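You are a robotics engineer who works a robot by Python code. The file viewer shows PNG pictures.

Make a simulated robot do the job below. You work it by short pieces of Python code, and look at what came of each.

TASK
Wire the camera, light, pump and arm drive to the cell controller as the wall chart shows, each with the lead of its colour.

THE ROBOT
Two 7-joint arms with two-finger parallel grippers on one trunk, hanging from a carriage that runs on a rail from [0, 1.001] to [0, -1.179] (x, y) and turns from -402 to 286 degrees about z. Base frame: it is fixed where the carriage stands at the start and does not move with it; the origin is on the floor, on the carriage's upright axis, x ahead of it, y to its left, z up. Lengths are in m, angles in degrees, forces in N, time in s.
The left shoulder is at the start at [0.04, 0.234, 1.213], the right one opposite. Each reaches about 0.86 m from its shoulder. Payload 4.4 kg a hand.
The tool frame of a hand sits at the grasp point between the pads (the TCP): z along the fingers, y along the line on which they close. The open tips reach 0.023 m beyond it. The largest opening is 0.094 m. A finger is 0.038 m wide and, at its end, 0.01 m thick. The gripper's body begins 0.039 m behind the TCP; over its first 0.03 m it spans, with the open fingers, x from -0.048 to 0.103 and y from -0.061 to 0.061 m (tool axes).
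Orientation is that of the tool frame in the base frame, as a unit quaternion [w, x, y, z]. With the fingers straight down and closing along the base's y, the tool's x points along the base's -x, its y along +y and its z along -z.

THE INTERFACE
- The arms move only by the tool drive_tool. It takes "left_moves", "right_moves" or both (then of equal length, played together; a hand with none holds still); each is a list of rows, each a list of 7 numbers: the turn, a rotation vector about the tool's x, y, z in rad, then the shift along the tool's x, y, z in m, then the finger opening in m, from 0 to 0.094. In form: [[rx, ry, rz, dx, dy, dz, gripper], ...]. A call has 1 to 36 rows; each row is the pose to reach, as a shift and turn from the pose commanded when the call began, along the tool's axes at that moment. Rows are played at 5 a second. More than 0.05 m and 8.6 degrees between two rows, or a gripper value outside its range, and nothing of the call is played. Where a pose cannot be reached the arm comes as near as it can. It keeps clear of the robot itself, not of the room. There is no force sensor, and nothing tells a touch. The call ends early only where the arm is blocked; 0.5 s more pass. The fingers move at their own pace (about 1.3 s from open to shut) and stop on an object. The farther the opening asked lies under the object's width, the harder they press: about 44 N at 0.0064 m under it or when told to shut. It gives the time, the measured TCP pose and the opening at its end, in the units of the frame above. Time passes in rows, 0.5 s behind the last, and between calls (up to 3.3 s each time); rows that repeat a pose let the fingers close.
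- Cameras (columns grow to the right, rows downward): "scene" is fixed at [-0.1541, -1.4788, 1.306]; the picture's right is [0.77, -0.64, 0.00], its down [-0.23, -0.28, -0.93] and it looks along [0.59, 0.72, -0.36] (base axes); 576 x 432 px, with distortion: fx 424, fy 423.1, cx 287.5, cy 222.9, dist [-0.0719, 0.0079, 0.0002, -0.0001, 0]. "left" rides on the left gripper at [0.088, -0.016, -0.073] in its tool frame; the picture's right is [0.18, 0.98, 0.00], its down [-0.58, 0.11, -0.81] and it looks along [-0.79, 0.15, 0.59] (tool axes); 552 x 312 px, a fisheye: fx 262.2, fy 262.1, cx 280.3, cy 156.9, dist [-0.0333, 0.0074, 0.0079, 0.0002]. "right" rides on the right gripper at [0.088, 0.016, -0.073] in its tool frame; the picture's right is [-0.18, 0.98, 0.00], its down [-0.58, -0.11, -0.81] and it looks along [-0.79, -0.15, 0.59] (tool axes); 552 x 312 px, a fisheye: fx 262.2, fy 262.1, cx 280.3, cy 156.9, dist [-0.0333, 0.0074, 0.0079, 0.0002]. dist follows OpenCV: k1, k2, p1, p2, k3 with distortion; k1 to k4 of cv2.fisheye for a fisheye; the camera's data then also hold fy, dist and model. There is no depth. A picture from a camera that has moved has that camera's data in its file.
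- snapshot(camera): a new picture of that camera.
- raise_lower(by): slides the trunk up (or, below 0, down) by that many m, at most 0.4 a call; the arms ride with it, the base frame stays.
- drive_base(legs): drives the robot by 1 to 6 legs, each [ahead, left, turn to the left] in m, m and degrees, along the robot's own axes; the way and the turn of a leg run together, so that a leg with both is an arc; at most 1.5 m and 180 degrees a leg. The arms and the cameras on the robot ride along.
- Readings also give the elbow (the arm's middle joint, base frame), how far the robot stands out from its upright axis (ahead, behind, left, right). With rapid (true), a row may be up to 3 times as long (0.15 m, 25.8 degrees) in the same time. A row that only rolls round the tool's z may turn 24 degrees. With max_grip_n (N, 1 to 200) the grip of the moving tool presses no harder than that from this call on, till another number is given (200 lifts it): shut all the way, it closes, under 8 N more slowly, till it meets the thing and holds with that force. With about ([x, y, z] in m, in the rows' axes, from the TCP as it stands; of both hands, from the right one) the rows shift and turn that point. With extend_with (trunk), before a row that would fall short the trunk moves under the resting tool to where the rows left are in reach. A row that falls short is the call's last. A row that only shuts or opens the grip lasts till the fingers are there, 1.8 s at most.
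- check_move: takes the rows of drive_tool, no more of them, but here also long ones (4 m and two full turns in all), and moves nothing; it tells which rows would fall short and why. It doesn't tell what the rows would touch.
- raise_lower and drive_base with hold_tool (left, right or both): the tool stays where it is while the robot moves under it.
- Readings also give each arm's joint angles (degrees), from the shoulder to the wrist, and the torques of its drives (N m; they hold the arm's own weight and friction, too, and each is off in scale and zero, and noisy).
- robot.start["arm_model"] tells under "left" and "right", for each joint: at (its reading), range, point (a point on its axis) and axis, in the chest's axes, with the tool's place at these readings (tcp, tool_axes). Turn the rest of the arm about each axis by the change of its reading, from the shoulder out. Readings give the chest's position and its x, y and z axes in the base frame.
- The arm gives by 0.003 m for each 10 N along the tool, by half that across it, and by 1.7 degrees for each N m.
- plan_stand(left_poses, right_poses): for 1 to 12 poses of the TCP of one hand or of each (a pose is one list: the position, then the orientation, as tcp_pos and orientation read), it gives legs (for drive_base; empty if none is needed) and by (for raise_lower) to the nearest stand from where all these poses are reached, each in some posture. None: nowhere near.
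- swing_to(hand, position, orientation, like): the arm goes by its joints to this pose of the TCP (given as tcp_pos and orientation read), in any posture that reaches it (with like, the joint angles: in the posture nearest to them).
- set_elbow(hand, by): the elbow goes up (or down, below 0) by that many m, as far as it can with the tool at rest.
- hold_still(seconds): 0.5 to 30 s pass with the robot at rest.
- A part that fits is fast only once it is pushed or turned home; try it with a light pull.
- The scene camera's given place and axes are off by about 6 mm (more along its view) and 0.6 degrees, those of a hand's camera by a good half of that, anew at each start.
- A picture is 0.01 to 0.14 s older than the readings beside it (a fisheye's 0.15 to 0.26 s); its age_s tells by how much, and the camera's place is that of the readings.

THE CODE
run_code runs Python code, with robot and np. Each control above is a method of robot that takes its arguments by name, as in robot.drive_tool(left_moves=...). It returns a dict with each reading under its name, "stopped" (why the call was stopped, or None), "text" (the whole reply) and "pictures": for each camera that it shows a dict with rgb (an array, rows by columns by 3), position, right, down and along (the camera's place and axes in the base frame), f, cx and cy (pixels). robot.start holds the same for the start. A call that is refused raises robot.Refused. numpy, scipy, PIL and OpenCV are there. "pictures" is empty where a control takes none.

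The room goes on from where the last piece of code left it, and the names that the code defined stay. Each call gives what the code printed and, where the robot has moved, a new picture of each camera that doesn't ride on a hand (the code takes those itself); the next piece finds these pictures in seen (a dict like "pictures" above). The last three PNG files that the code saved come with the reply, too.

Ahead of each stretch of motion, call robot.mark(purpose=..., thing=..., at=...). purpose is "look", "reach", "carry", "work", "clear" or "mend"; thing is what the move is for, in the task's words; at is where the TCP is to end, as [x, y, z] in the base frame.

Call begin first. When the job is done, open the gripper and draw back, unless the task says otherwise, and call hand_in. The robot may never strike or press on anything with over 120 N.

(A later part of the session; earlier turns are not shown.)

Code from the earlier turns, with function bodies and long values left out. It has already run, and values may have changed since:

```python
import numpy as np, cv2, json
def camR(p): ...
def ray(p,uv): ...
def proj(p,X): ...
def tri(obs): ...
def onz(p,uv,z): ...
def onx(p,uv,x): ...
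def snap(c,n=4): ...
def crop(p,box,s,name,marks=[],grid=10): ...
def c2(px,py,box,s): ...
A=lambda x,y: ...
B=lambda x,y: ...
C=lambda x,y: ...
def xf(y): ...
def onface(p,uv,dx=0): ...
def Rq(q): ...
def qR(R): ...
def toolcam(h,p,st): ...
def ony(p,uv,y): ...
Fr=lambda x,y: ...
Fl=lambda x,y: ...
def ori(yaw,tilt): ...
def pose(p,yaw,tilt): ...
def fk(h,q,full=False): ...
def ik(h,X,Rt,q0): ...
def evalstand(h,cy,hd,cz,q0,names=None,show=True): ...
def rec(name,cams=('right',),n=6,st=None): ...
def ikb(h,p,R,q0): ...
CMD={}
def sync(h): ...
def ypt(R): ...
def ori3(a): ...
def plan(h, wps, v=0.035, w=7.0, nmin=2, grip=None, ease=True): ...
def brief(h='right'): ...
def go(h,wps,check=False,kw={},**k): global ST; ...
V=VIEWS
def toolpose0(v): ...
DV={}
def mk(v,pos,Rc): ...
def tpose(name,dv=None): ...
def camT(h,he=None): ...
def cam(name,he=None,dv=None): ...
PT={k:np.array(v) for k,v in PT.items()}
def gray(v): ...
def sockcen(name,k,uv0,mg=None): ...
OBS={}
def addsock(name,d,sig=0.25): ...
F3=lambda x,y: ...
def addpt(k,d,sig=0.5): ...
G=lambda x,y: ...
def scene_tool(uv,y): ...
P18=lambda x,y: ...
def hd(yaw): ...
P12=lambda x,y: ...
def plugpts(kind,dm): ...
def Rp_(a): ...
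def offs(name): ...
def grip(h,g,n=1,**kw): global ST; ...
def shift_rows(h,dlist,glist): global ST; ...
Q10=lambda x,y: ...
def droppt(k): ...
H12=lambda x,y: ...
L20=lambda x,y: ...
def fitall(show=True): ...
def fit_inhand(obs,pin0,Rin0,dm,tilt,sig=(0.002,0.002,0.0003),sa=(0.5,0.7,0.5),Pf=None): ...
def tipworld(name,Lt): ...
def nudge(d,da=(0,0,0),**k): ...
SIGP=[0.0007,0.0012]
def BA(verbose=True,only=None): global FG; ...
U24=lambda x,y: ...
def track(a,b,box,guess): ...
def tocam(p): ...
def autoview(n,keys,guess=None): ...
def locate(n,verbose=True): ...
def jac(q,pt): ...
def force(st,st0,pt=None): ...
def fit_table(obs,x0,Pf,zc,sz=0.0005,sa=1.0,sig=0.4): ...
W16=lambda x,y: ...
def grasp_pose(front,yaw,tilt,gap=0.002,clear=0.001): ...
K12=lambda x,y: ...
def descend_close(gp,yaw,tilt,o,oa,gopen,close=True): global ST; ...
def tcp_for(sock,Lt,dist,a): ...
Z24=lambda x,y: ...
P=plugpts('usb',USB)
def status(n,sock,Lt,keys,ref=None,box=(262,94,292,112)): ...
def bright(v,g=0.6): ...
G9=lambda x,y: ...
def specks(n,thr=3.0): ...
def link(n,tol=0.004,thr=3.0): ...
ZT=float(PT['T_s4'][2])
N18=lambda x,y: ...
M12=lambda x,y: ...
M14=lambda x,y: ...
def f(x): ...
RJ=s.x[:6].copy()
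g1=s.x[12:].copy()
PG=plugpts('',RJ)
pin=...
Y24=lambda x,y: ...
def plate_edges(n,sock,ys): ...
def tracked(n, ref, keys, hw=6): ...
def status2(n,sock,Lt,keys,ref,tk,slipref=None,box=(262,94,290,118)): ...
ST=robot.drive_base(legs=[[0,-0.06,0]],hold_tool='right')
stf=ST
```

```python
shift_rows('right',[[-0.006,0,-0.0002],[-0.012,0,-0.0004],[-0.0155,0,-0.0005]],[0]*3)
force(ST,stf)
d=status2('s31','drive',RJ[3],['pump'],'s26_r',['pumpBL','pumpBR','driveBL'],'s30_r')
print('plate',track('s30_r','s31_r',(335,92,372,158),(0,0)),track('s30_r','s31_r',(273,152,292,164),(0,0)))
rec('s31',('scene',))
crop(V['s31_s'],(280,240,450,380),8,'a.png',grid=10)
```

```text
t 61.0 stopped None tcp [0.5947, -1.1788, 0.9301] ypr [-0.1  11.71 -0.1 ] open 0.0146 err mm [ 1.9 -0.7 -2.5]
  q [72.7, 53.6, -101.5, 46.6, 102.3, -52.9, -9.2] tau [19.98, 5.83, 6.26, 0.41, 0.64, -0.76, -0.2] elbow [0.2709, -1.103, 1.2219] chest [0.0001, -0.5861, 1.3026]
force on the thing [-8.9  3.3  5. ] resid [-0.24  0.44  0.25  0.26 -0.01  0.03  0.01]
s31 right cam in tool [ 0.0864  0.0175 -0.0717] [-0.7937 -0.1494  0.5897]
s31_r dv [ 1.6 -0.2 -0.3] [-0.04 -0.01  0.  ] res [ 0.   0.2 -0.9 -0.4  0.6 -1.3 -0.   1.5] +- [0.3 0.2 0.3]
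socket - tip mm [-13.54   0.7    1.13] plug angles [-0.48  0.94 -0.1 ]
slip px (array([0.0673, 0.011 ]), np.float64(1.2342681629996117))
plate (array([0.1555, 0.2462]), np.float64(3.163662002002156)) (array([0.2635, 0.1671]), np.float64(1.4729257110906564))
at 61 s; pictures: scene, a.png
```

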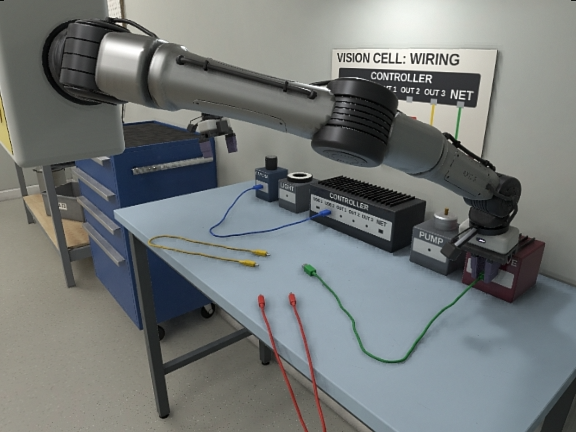

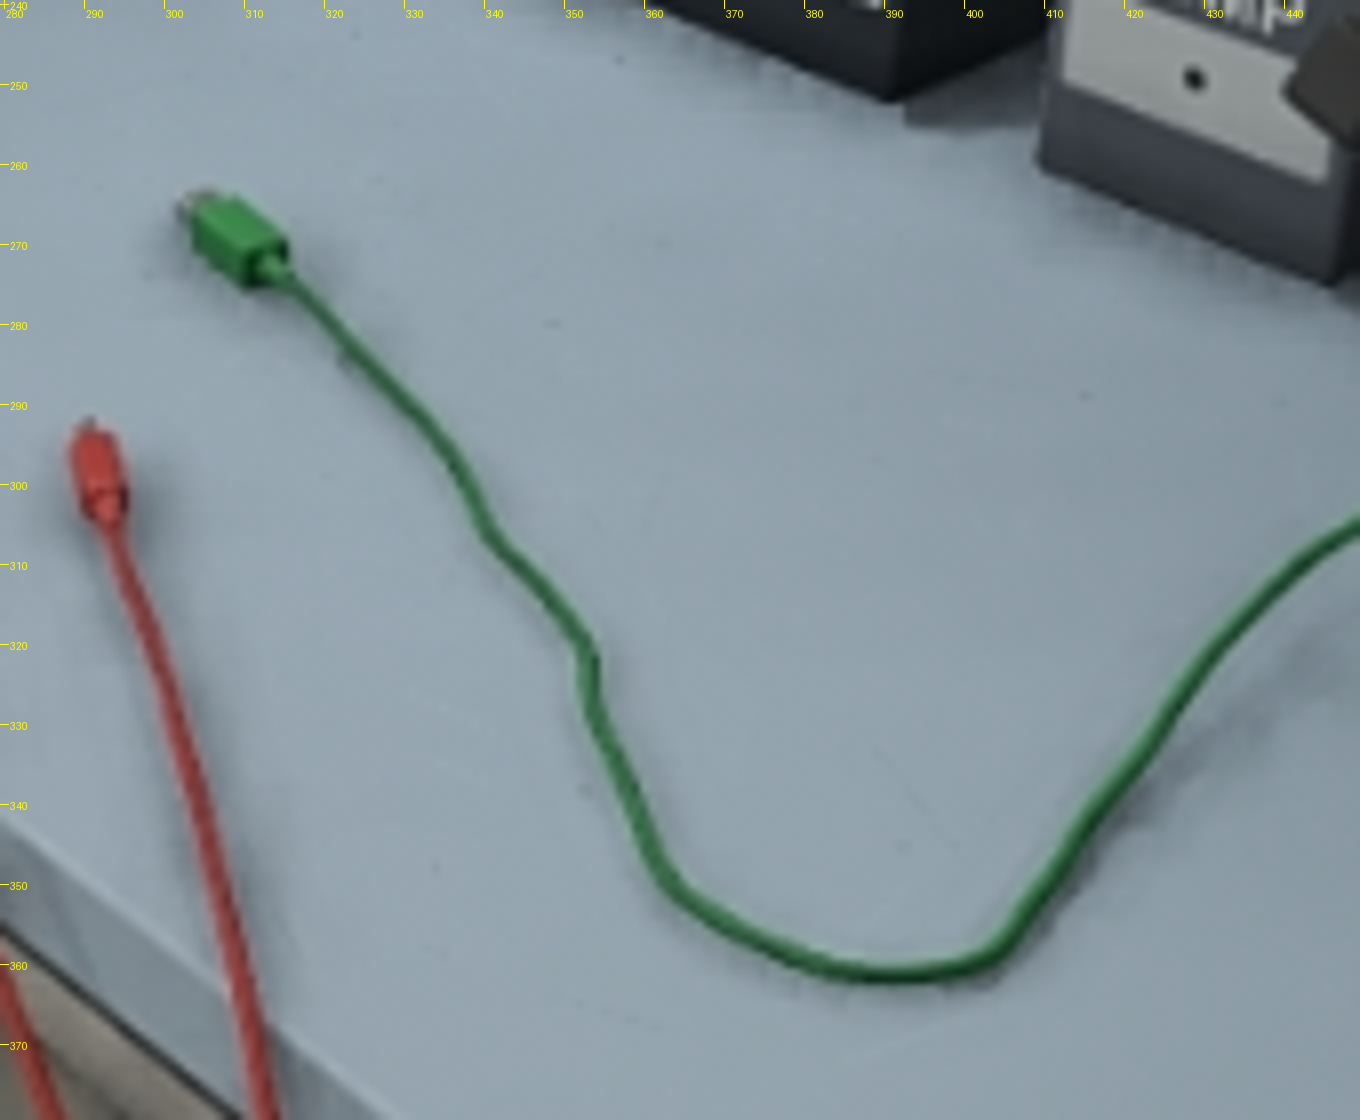

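```python
robot.mark(purpose='clear',thing='green lead, plug in the arm drive',at=[0.577,-1.178,0.965])
grip('right',0.028)
rec('s32',('right',));DV['s32_r']=DV['s31_r'].copy();autoview('s32_r',['pump']);tracked('s32_r','s26_r',['pumpBL','pumpBR','driveBL']);locate('s32_r')
print(plate_edges('s32_r','drive',[0.04]))
for k in [k for k in OBS if k[0]=='s32_r']: del OBS[k]
crop(bright(V['s32_r']),(220,60,360,200),10,'b.png',grid=10,marks=[proj(cam('s32_r'),PT['drive']+PG[k]) for k in ('bbr','bbl','btr','btl','ftr','ftl')])
cs=cam('s0_s');G8=lambda x,y:c2(x,y,(280,240),8)
X=np.array([onz(cs,G8(*u),ZT+0.0125) for u in [(194,212),(236,196),(289,240),(247,257)]]);d=X[0]+X[1]-X[2]-X[3];print((X[0]+X[1])/2,np.degrees(np.arctan2(d[1],d[0])))
X=np.array([onz(cs,G9(*u),ZT+0.0125) for u in [(212,236),(257,216),(322,263),(275,283)]]);d=X[0]+X[1]-X[2]-X[3];print((X[0]+X[1])/2,np.degrees(np.arctan2(d[1],d[0])),g1)
```

```text
t 61.8 stopped None tcp [0.5917, -1.177, 0.9313] ypr [ 0.36 11.82 -0.15] open 0.0287 err mm [-1.1  1.1 -1.3]
  q [72.9, 54.2, -101.6, 47.9, 101.9, -52.8, -9.0] tau [18.17, 5.26, 5.74, -1.17, 0.24, 0.08, -0.15] elbow [0.2704, -1.1078, 1.2226] chest [-0.0004, -0.5857, 1.3029]
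s32 right cam in tool [ 0.0857  0.0161 -0.0721] [-0.792  -0.1499  0.5917]
s32_r dv [ 0.7 -0.7 -0.5] [-0.04 -0.02 -0.02] res [ 0.4 -0.8 -0.8  0.5 -0.3  0.1 -0.1  0.5] +- [0.3 0.2 0.3]
[[-15.75  16.25]]
[ 0.406  -0.8708  0.8736] 77.57910922700998
[ 0.4059 -0.8682  0.8736] 81.08303058006086 [ 0.4033 -0.8656  0.8677 82.3459 -0.7094 -0.6207]
at 62 s; pictures: scene, b.png
```

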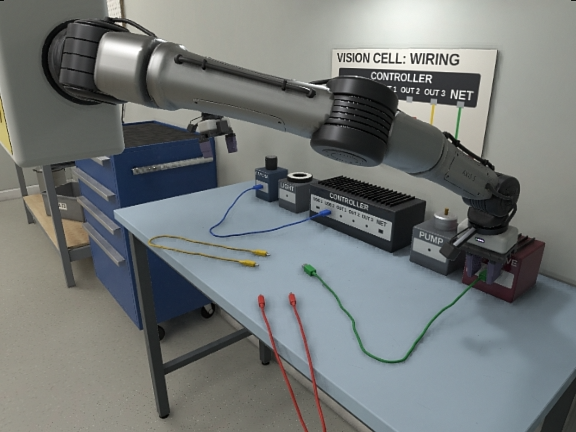

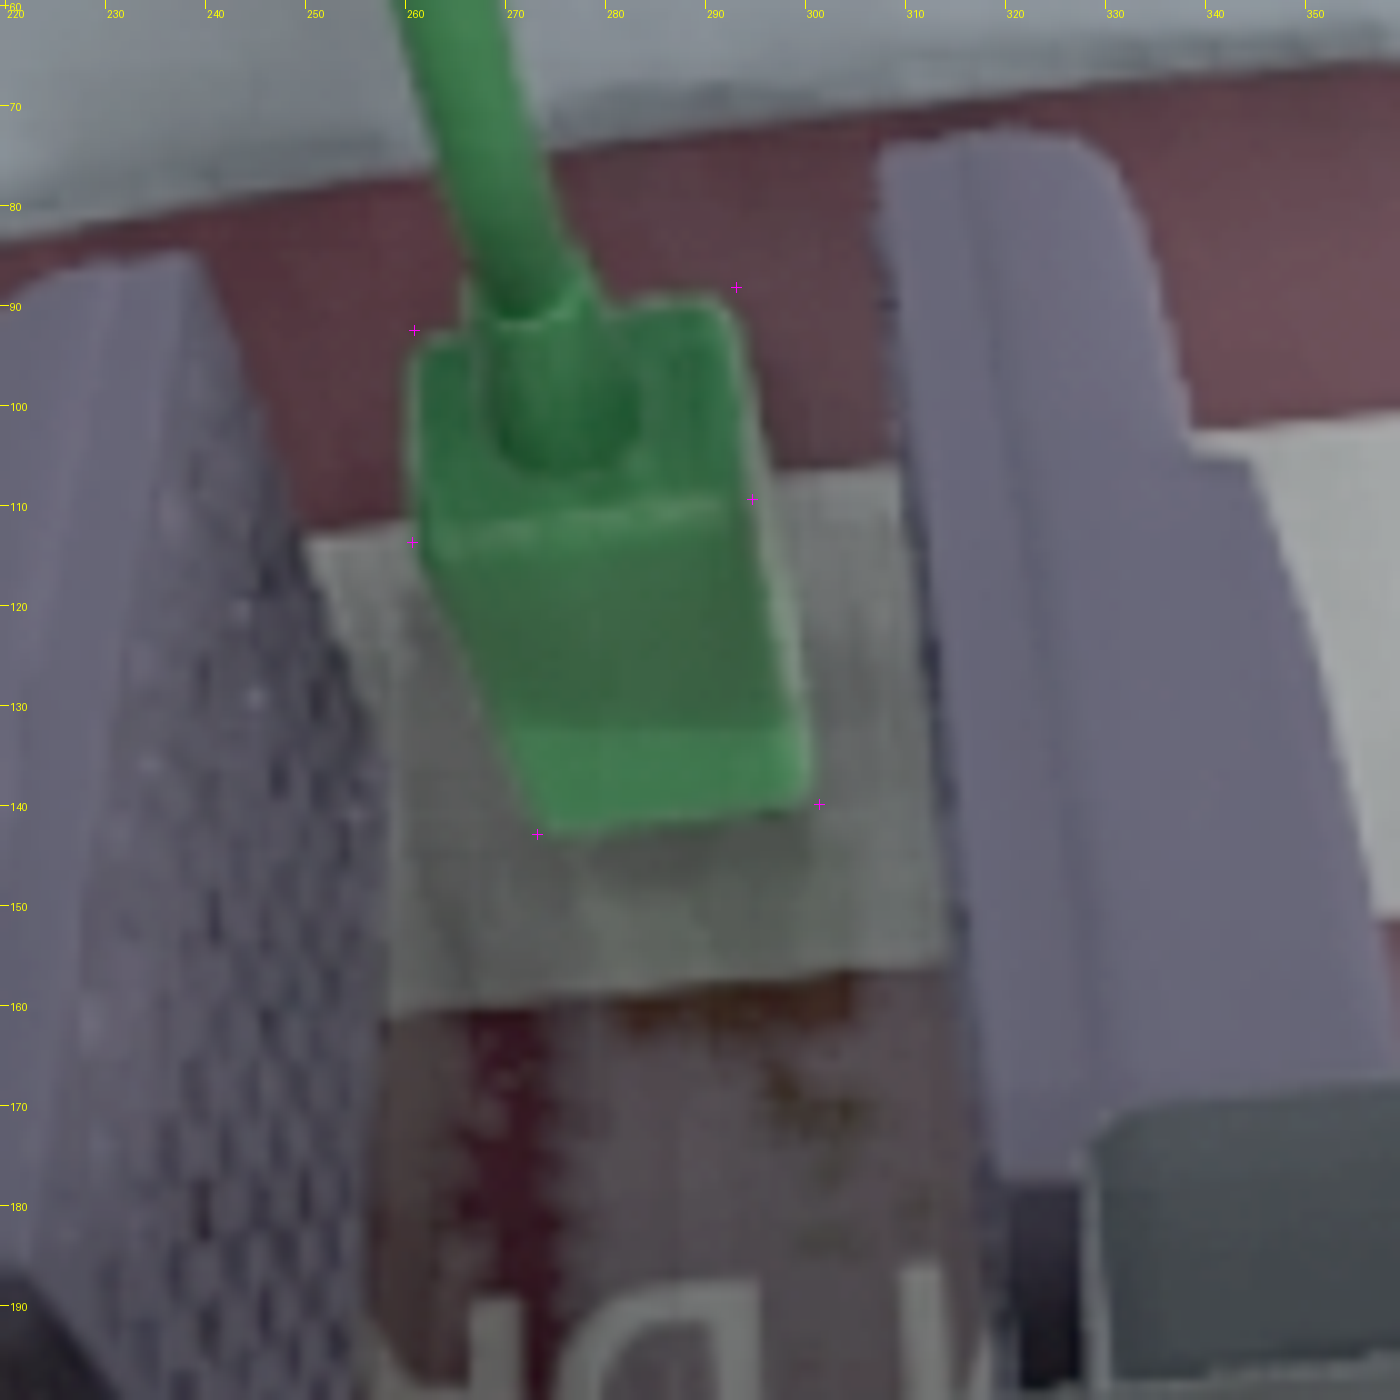

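```python
gp=grasp_pose([0.4034,-0.868,0],79,12,clear=0.002,gap=0.003)
pre=gp-hd(79)*0.016+[0,0,0.028]
p0=CMD['right'][0]
w=[(p0+[-0.014,0,0.03],(0,12)),([0.50,-1.09,0.972],(30,12)),(pre+[0.008,-0.03,0.028],(72,12)),(pre,(79,12))]
robot.mark(purpose='reach',thing='green lead, plug for NET',at=[float(x) for x in gp])
go('right',w,v=0.032,w=7,grip=0.04)
rec('s33',('right',));link('s33_r',tol=0.005);SIGP[0]=0.0015;locate('s33_r');SIGP[0]=0.0007
crop(V['s33_r'],(0,0,552,312),3,'a.png',grid=50);crop(V['s33_r'],(220,40,340,140),12,'b.png',grid=10)
```

```text
t 65.8 stopped None tcp [0.3936, -0.9077, 0.916] ypr [79.28 12.03  0.31] open 0.0399 err mm [-1.8  1.4 -0.5]
  q [72.7, 66.6, -109.7, 114.0, 73.7, -50.7, -28.5] tau [12.79, 4.5, 6.76, 2.6, 0.3, 0.18, -0.17] elbow [0.2024, -1.1512, 1.2413] chest [-0.0007, -0.5848, 1.3034]
s33 right cam in tool [ 0.0871  0.016  -0.0713] [-0.7919 -0.1499  0.5919]
s33_r 11 specks 8 linked
s33_r dv [ 0.4 -1.8  1.3] [-0.06  0.02 -0.03] res [-0.1  0.7  0.2  0.5  0.1  0.6 -0.4  0.  -0.1  0.2 -0.4  0.3  1.3 -2.1 -1.2 -1. ] +- [0.2 0.2 0.1]
at 66 s; pictures: scene, a.png, b.png
```

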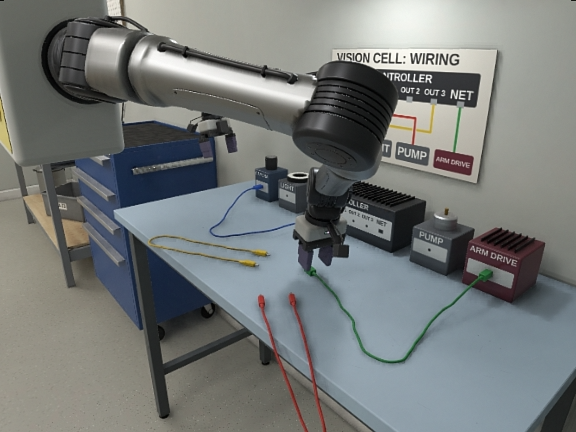

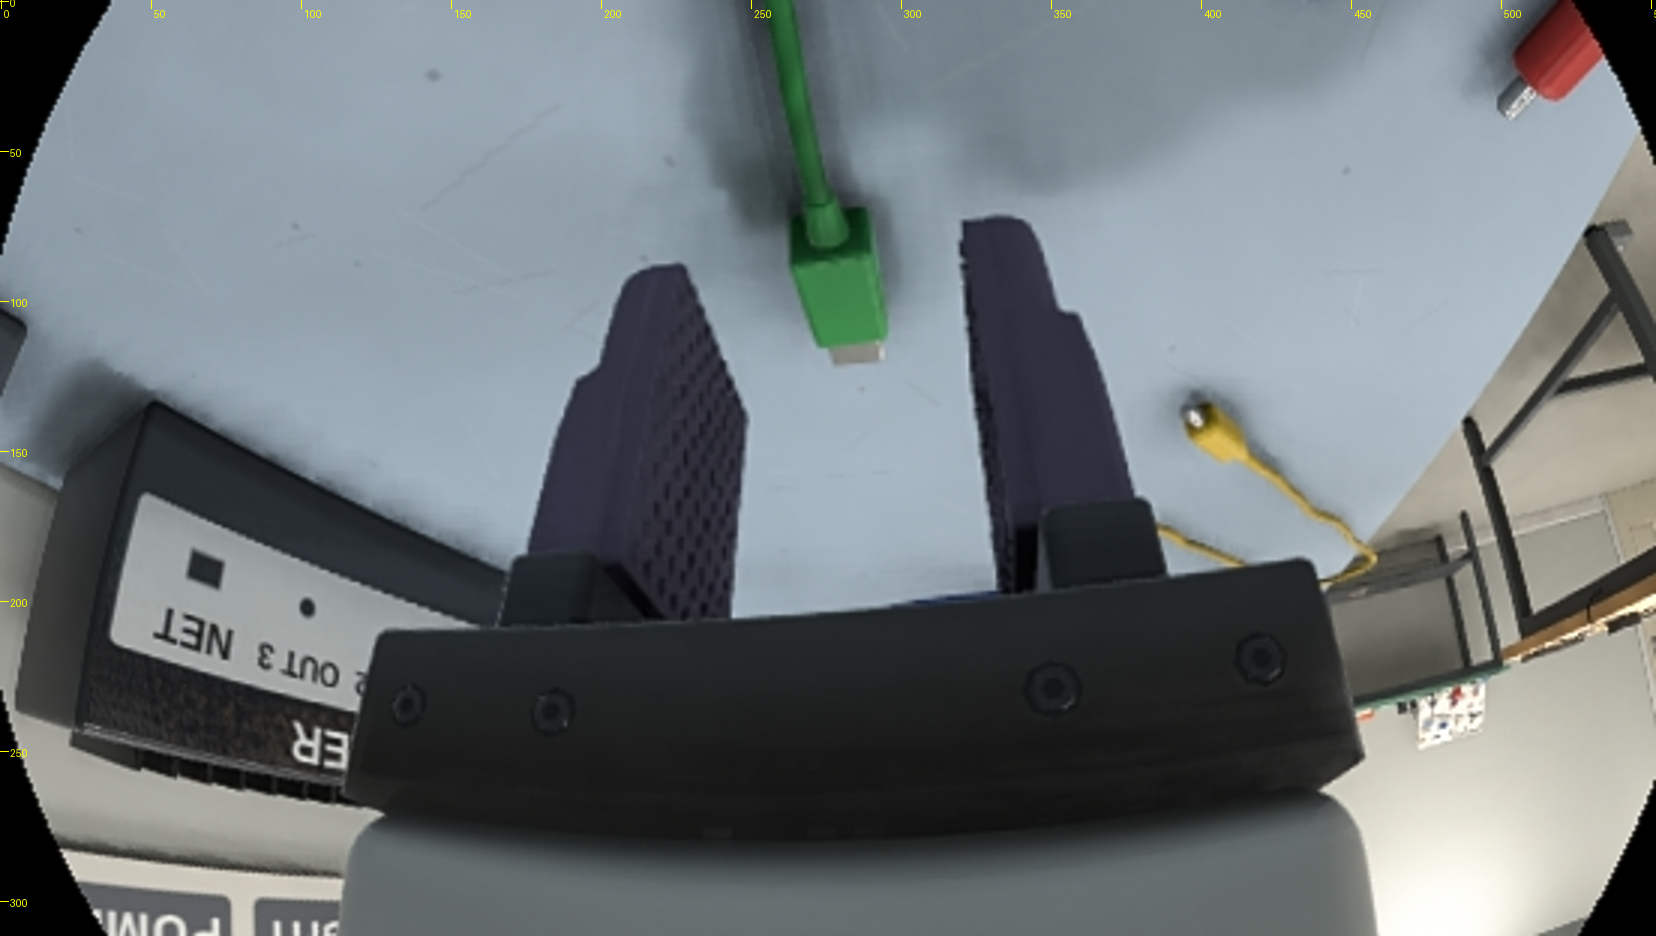

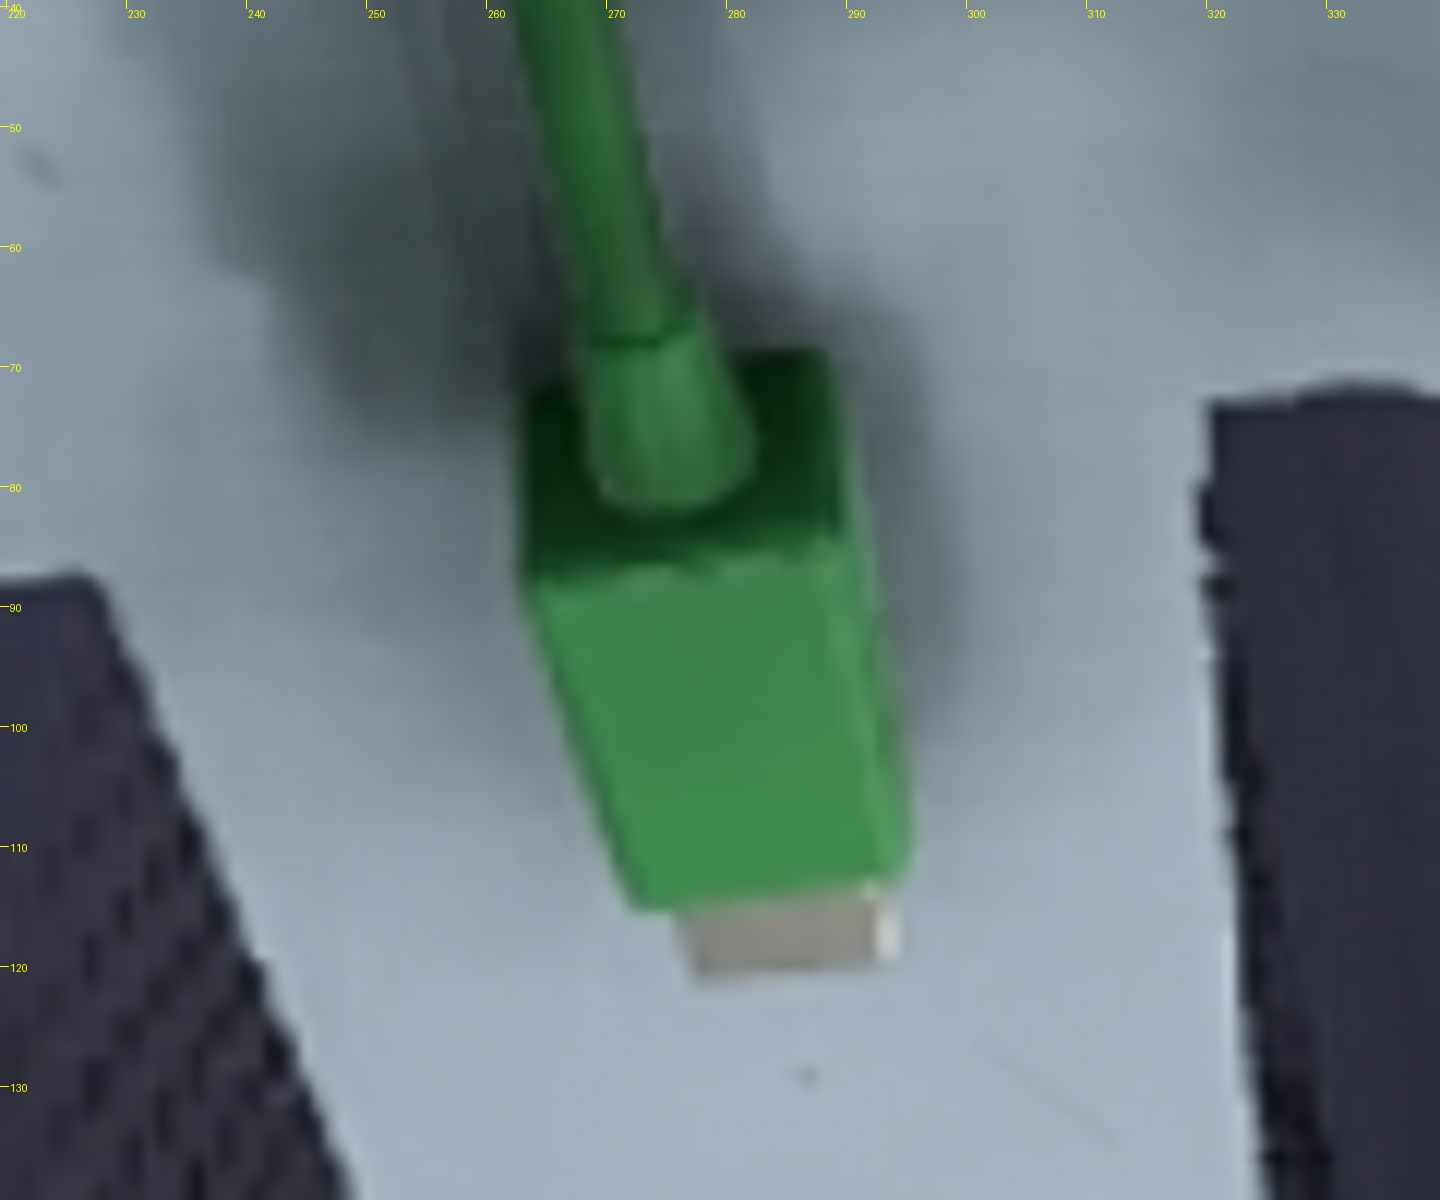

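```python
addsock('s33_r',{'net':F3(206,570),'out3':F3(307,607)},0.2);addpt('ctrlBR',{'s33_r':F3(153,401)},0.8)
D=BA(only=['net','T_s4']);print(D['s33_r'],np.round(DV['s33_r']*1000,1));ZT=float(PT['T_s4'][2])
g1=fit_table([('s33_r',k,M12(*u)) for k,u in dict(bbr=(518,388),bbl=(830,345),btr=(521,583),btl=(857,535),ftr=(632,916),ftl=(916,880),ttr=(692,987),ttl=(902,963)).items()],[0.4034,-0.868,0.868,79,0,0],PG,ZT+RJ[2]/2+0.0004)
gp=grasp_pose(g1[:3],g1[3],12,gap=0.0035,clear=0.002);o,oa=offs('s33_r');print(gp,o,oa)
descend_close(gp,g1[3],12,o*0.9+[0,0,0.0002],oa,0.028)
rec('s34',('right',));DV['s34_r']=DV['s33_r'].copy();link('s34_r');autoview('s34_r',['net']);SIGP[0]=0.0015;locate('s34_r');SIGP[0]=0.0007
t,R=tpose('s34_r');print(t,ypt(R))
pinG2=pin.copy()
pin=R.inv().apply(g1[:3]-t);Rin=ori(0,12).inv();print(ori(0,12).apply(pin))
crop(bright(V['s34_r'],.7),(220,60,340,160),12,'a.png',grid=10,marks=[proj(camT('right'),pin+Rin.apply(PG[k])) for k in ('bbr','bbl','btr','btl','ftr','ftl','ttr','ttl')])
```

```text
cost 223.1 dof 394
right [-1.6 -0.2  1.3] [ 0.09 -0.1  -0.35] +- [0.3 0.2 0.8] [0.04 0.06 0.05]
left [ 4.2 -0.6 -0.2] [ 0.25 -0.09 -0.44] +- [0.5 0.3 0.8] [0.08 0.09 0.08]
scene [ -6.8 -14.6   0.9] [-0.39  0.02  0.29] +- [3.7 1.7 3.4] [0.09 0.21 0.15]
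FG [ 0.0183  0.0218 -0.0306  0.0014]
T_s4 [ 0.5807 -0.7332  0.8611] [0.4 0.4 0.8]
net [ 0.6206 -0.9003  0.9094] [0.3 0.3 0.8]
{'T_a38': [0.0, 0.1], 'T_a42': [0.1, 0.0], 'T_a40': [-0.1, 0.1], 'T_a39': [-0.3, -0.0], 'T_a41': [-0.1, 0.0], 'T_a44': [0.0, 0.0], 'T_a50': [0.0, -0.0], 'T_a37': [-0.3, -0.2], 'net': [0.1, 0.0], 'out3': [-0.0, -0.1], 'ctrlBR': [0.1, 0.0]} [ 0.5 -1.2  0.9 -0.7  0.2 -0.5]
pose [ 0.4051 -0.8683  0.8676 77.6326  0.3645 -0.701 ] res [-0.1  0.1  0.3 -0.1 -0.  -0.1 -0.2  0.1 -0.1  0.1  0.   0.2 -0.   0.   0.1 -0.1] +- [0.0002 0.0006 0.0004 0.2975 0.4147 0.5774]
[ 0.3995 -0.894   0.8885] [ 0.0011 -0.0007  0.0003] [-0.2066 -0.0022 -0.2836]
t 67.6 stopped None tcp [0.3981, -0.895, 0.8895] ypr [77.56 11.98  0.24] open 0.0149 err mm [-2.3 -0.3  0.6]
  q [72.3, 62.7, -112.7, 111.5, 71.3, -47.5, -23.8] tau [13.35, 4.0, 6.39, 3.05, 0.2, 0.12, -0.12] elbow [0.2213, -1.1402, 1.2283] chest [0.0, -0.5843, 1.3002]
s34 right cam in tool [ 0.0861  0.0153 -0.0723] [-0.7925 -0.1508  0.5909]
s34_r 8 specks 5 linked
s34_r dv [-0.   0.7 -0.6] [0.01 0.08 0.04] res [ 0.5 -0.3  1.5  0.1 -3.3  1.5  0.9 -0.4  0.7 -0.2  0.6 -1.2] +- [0.1 0.1 0.1]
[ 0.3987 -0.8934  0.8888] [77.4991 12.0132  0.3143]
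[ 0.0259 -0.0009 -0.0212]
at 68 s; pictures: scene, a.png
```

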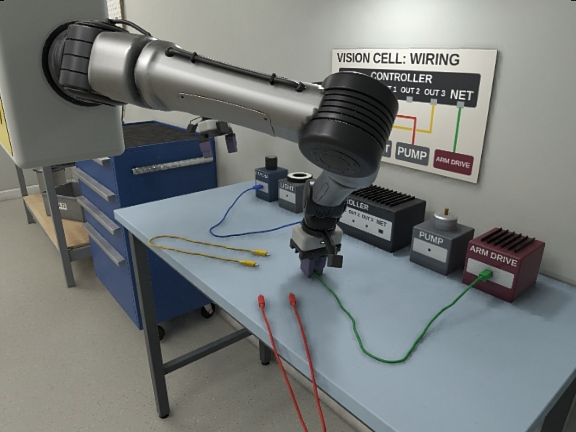

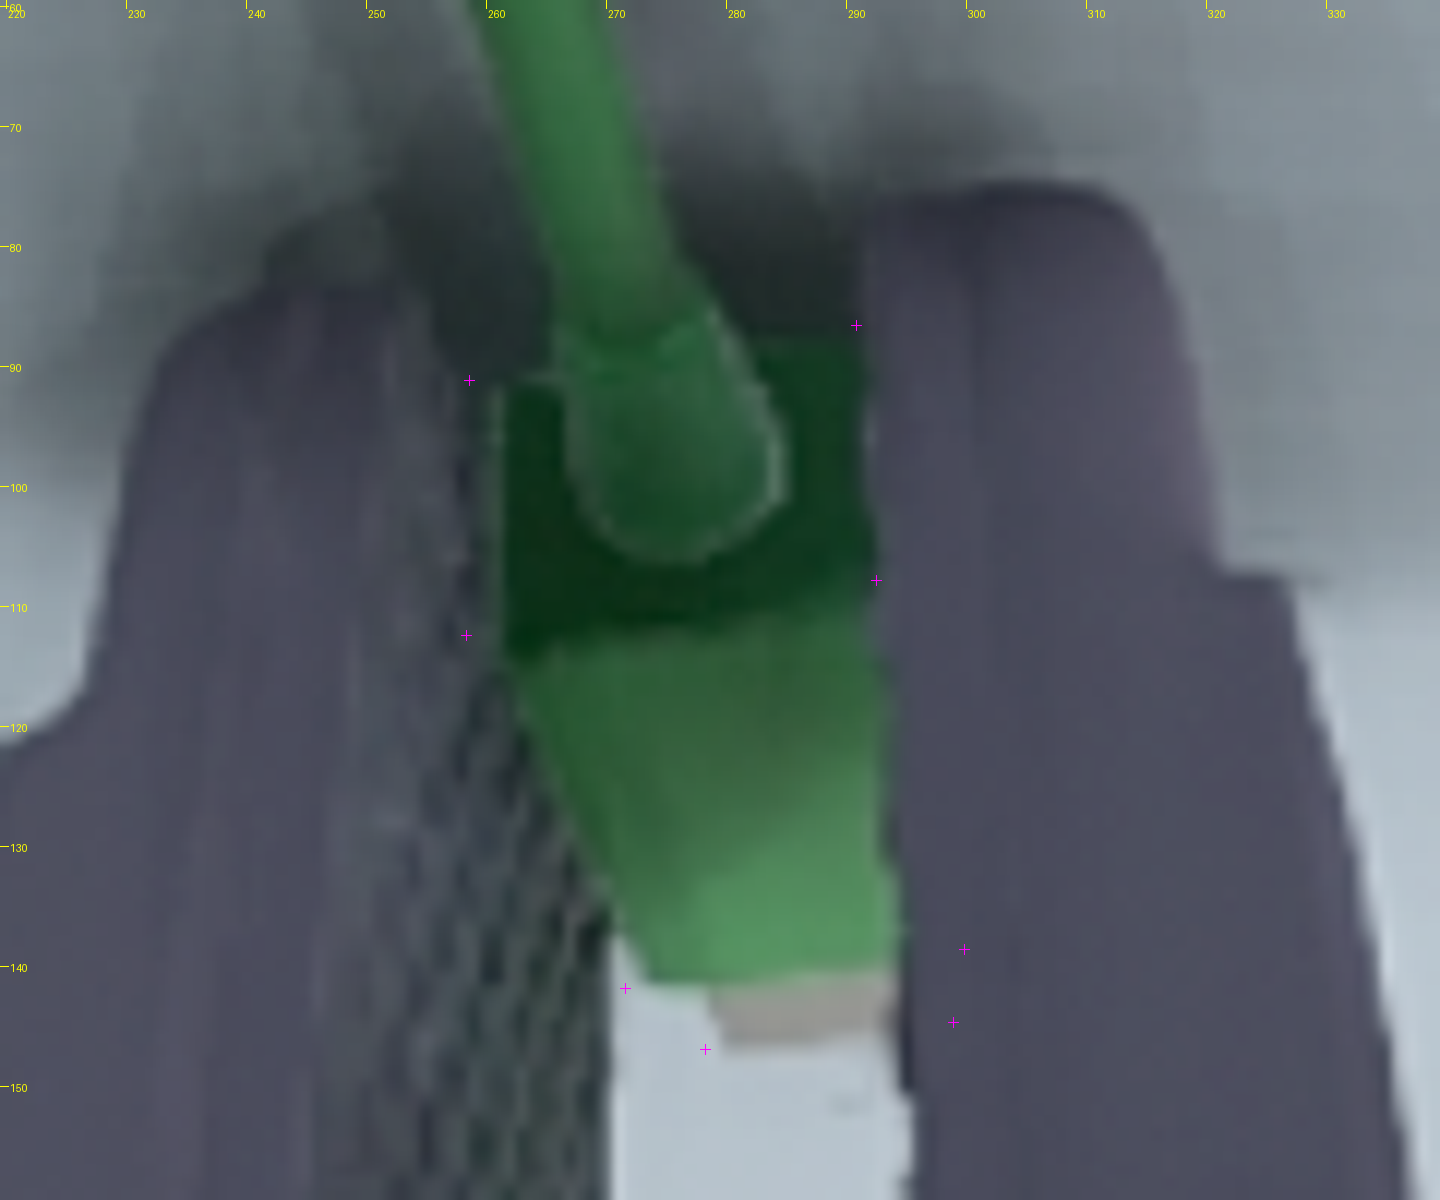

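```python
pin,Rin=fit_inhand([(k,H12(*u)) for k,u in dict(bbr=(494,386),btr=(493,656),ftr=(645,989),ttr=(720,1055)).items()],pin,Rin,None,12,Pf=PG)
tg=tcp_for(PT['net'],RJ[3],0.014,(0,12))+[0.0008,0,0.0008];print(tg)
robot.mark(purpose='carry',thing='green lead, plug into NET',at=[float(x) for x in tg+[0.025,0,0]])
p0=CMD['right'][0]
w=[(p0+[0.01,0.002,0.026],(71,12)),([0.485,-0.895,0.932],(32,12)),(tg-[0.02,0,0],(1.5,12)),(tg,(0,12))]
go('right',w,v=0.024,w=6.5)
stf=ST
rec('s35',('right',))
crop(V['s35_r'],(0,0,552,312),3,'a.png',grid=50)
crop(bright(V['s35_r'],.7),(255,125,315,175),24,'b.png',grid=5,marks=[proj(camT('right'),pin+Rin.apply(PG[k])) for k in ('ttl','ttr','ftr')]+[proj(cam('s35_r'),PT['net']+[0,a*.0068,b*.0051]) for a in(-1,1) for b in (-1,1)])
```

```text
in hand (level frame) [ 0.0265 -0.0002 -0.0212] [-0.19  0.64  0.05] res [-0.   0.5 -0.  -0.6 -0.   0.4  0.1 -0.3]
[ 0.5693 -0.9001  0.9315]
t 71.1 stopped None tcp [0.5678, -0.8999, 0.9305] ypr [ 0.21 11.59  0.21] open 0.0149 err mm [-1.5  0.2 -1. ]
  q [73.5, 48.7, -100.1, 88.7, 69.7, -59.1, 46.9] tau [19.47, 3.37, 7.94, 1.98, -0.01, 0.18, -0.13] elbow [0.2936, -1.0826, 1.2197] chest [0.0005, -0.5855, 1.3008]
s35 right cam in tool [ 0.088   0.0154 -0.0718] [-0.7926 -0.1494  0.5912]
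at 71 s; pictures: scene, a.png, b.png
```

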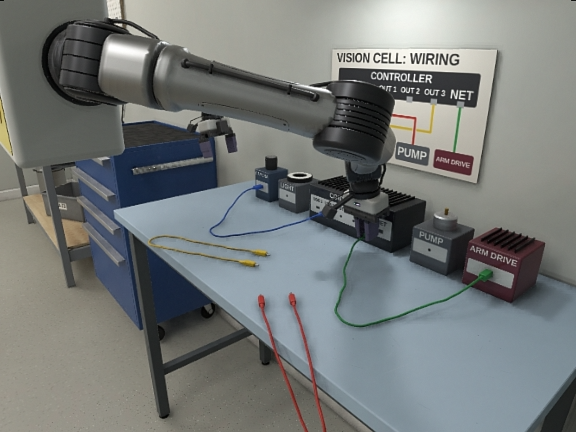

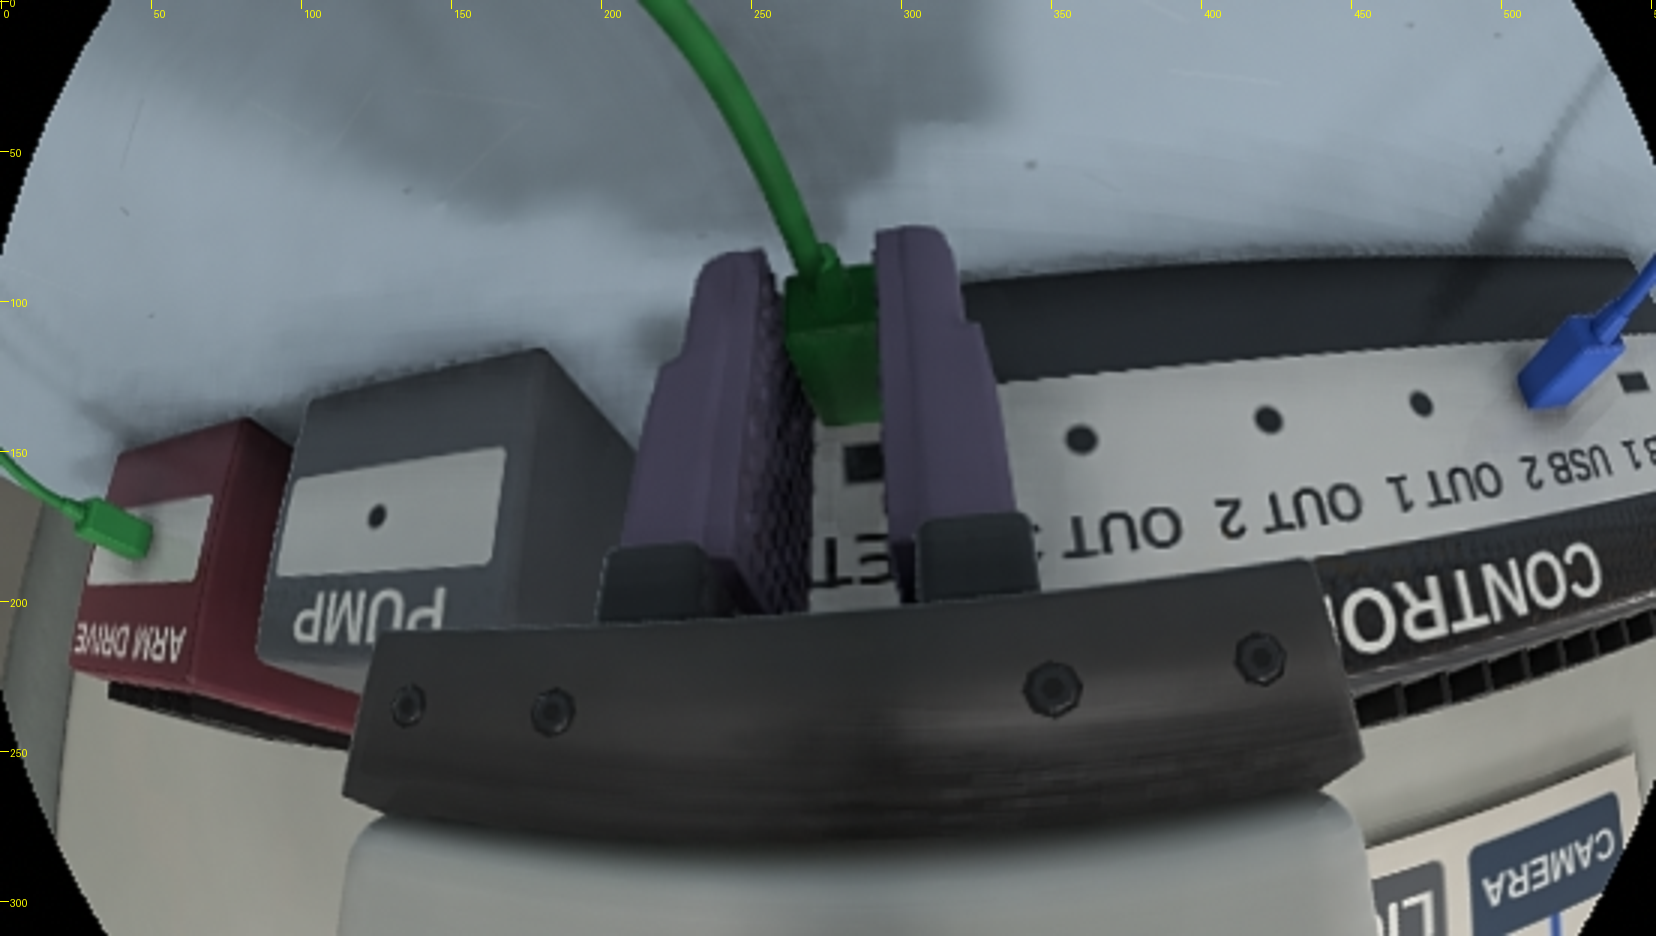

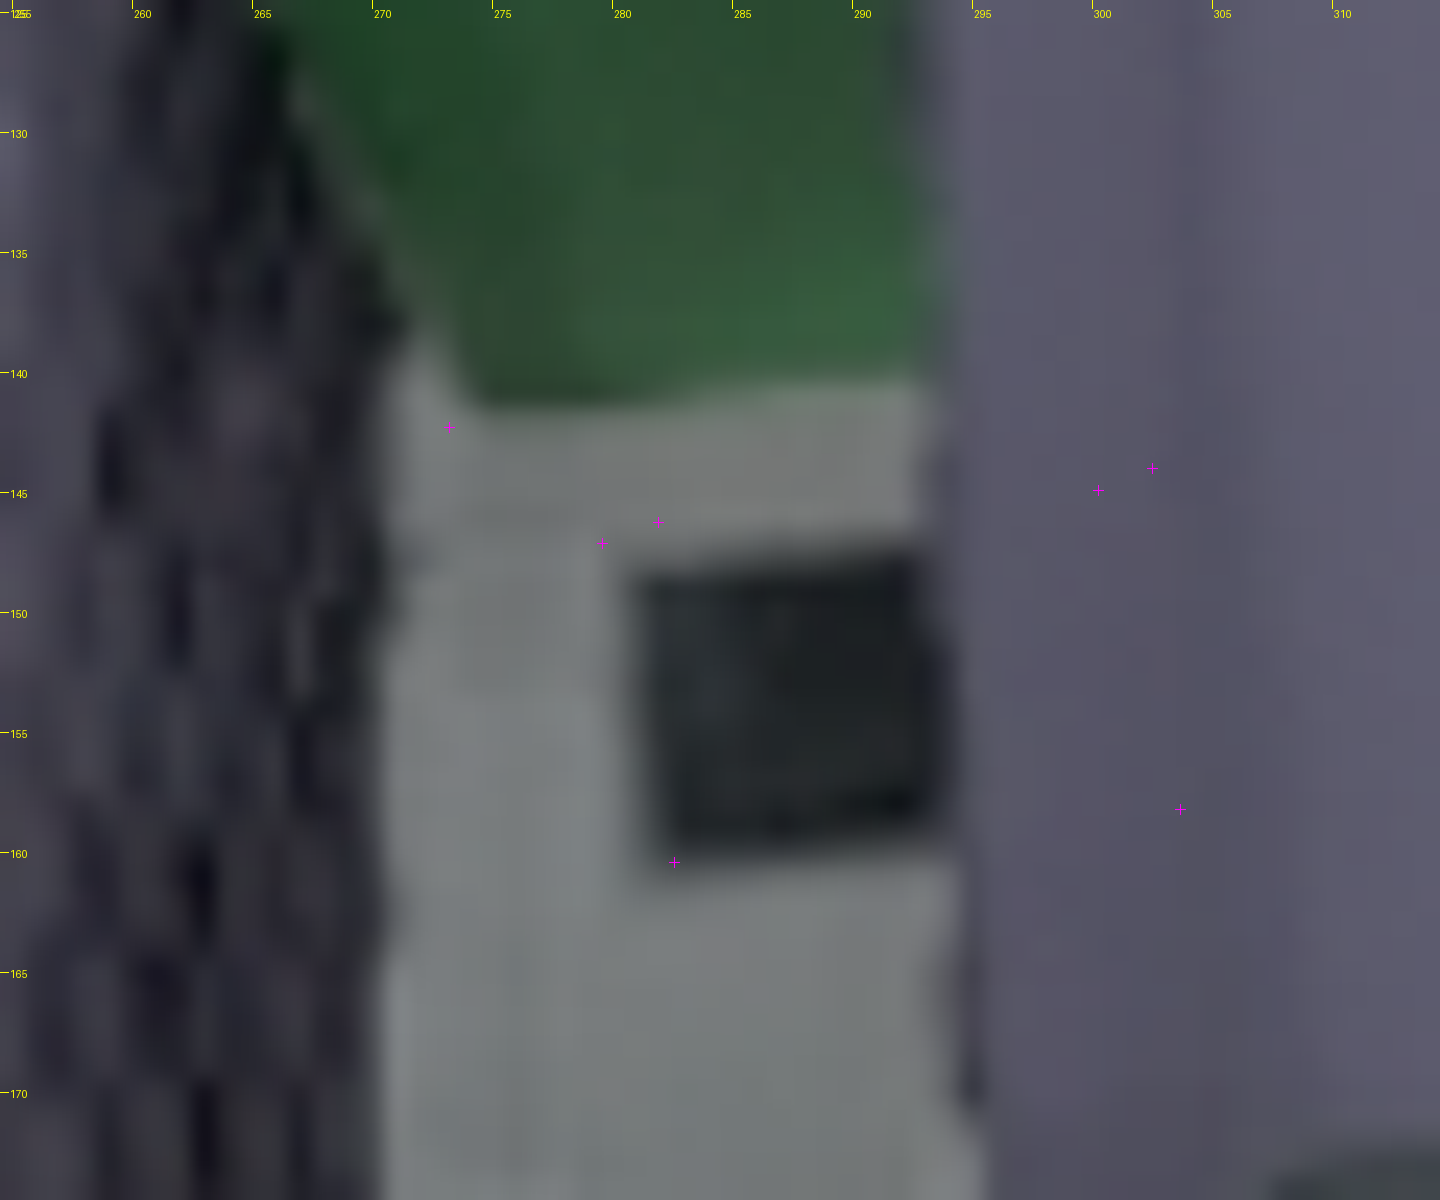

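```python
addsock('s35_r',{'out3':F3(1081,439),'out2':F3(1268,420),'out1':F3(1421,403),'pump':F3(377,515)},0.2)
OBS[('s35_r','usb1')]=(F3(1633,381),0.4)
addpt('pumpBL',{'s35_r':F3(544,347)},0.8);addpt('pumpBR',{'s35_r':F3(308,403)},0.8);addpt('driveBL',{'s35_r':F3(247,416)},0.8)
SIGP[0]=0.0015;locate('s35_r');SIGP[0]=0.0008
link('s35_r',tol=0.003)
D=BA(only=['net','T_s4','pump','drive']);print(D['s35_r'],np.round(DV['s35_r']*1000,1))
tip,ang=tipworld('s35_r',RJ[3]);print('tip',tip,ang,'diff mm',(PT['net']-tip)*1000)
print(onx(cam('s35_r'),Y24(650,878),PT['net'][0])-PT['net'])
crop(V['s35_r'],(490,85,552,150),18,'a.png',grid=10,marks=[proj(cam('s35_r'),PT['usb2']+P[k]) for k in ('bbr','bbl','btr','btl','ftr','ftl','fbr')])
crop(V['s35_r'],(10,150,80,205),18,'b.png',grid=10,marks=[proj(cam('s35_r'),PT['drive']+PG[k]) for k in ('bbr','bbl','btr','btl','ftr','ftl','fbl')])
```

```text
s35_r dv [-0.6  1.1 -0.5] [ 0.06  0.   -0.03] res [ 0.5 -0.2 -0.2 -0.1 -0.4  0.1 -0.3  0.   0.5  1.  -0.5 -0.5 -0.1 -0.9  1.2  0.3] +- [0.2 0.1 0.1]
s35_r 12 specks 7 linked
cost 223.0 dof 444
right [-1.6 -0.2  1.4] [ 0.07 -0.1  -0.34] +- [0.3 0.2 0.8] [0.04 0.06 0.04]
left [ 4.1 -0.6 -0.1] [ 0.26 -0.09 -0.43] +- [0.5 0.3 0.8] [0.08 0.09 0.08]
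scene [ -6.9 -14.8   1.1] [-0.39  0.03  0.28] +- [3.7 1.7 3.4] [0.09 0.21 0.15]
FG [ 0.0183  0.0218 -0.0305  0.0014]
T_s4 [ 0.5807 -0.7333  0.8612] [0.4 0.4 0.8]
drive [ 0.6206 -1.1781  0.9094] [0.5 0.5 0.8]
net [ 0.6206 -0.9005  0.9094] [0.3 0.3 0.8]
pump [ 0.6205 -1.0383  0.9094] [0.4 0.4 0.8]
{'out3': [0.1, -0.0], 'out2': [0.0, 0.0], 'out1': [-0.1, 0.0], 'pump': [-0.0, -0.0], 'usb1': [0.2, 0.4], 'pumpBL': [-0.2, -0.3], 'pumpBR': [-0.1, -0.6], 'driveBL': [0.4, 0.2], 'T_a52': [-0.0, 0.0], 'T_a53': [-0.1, -0.0], 'T_s4': [-0.1, -0.1], 'T_a37': [0.0, -0.2], 'T_a39': [-0.1, -0.3], 'T_a36': [-0.1, 0.1], 'T_a54': [0.3, 0.1]} [-0.6  0.9 -0.5  0.7 -0.1  0.1]
tip [ 0.6052 -0.8994  0.9079] [0.0564 1.0116 0.2078] diff mm [15.4266 -1.1656  1.5102]
[ 0.     -0.0065  0.0046]
at 71 s; pictures: a.png, b.png
```

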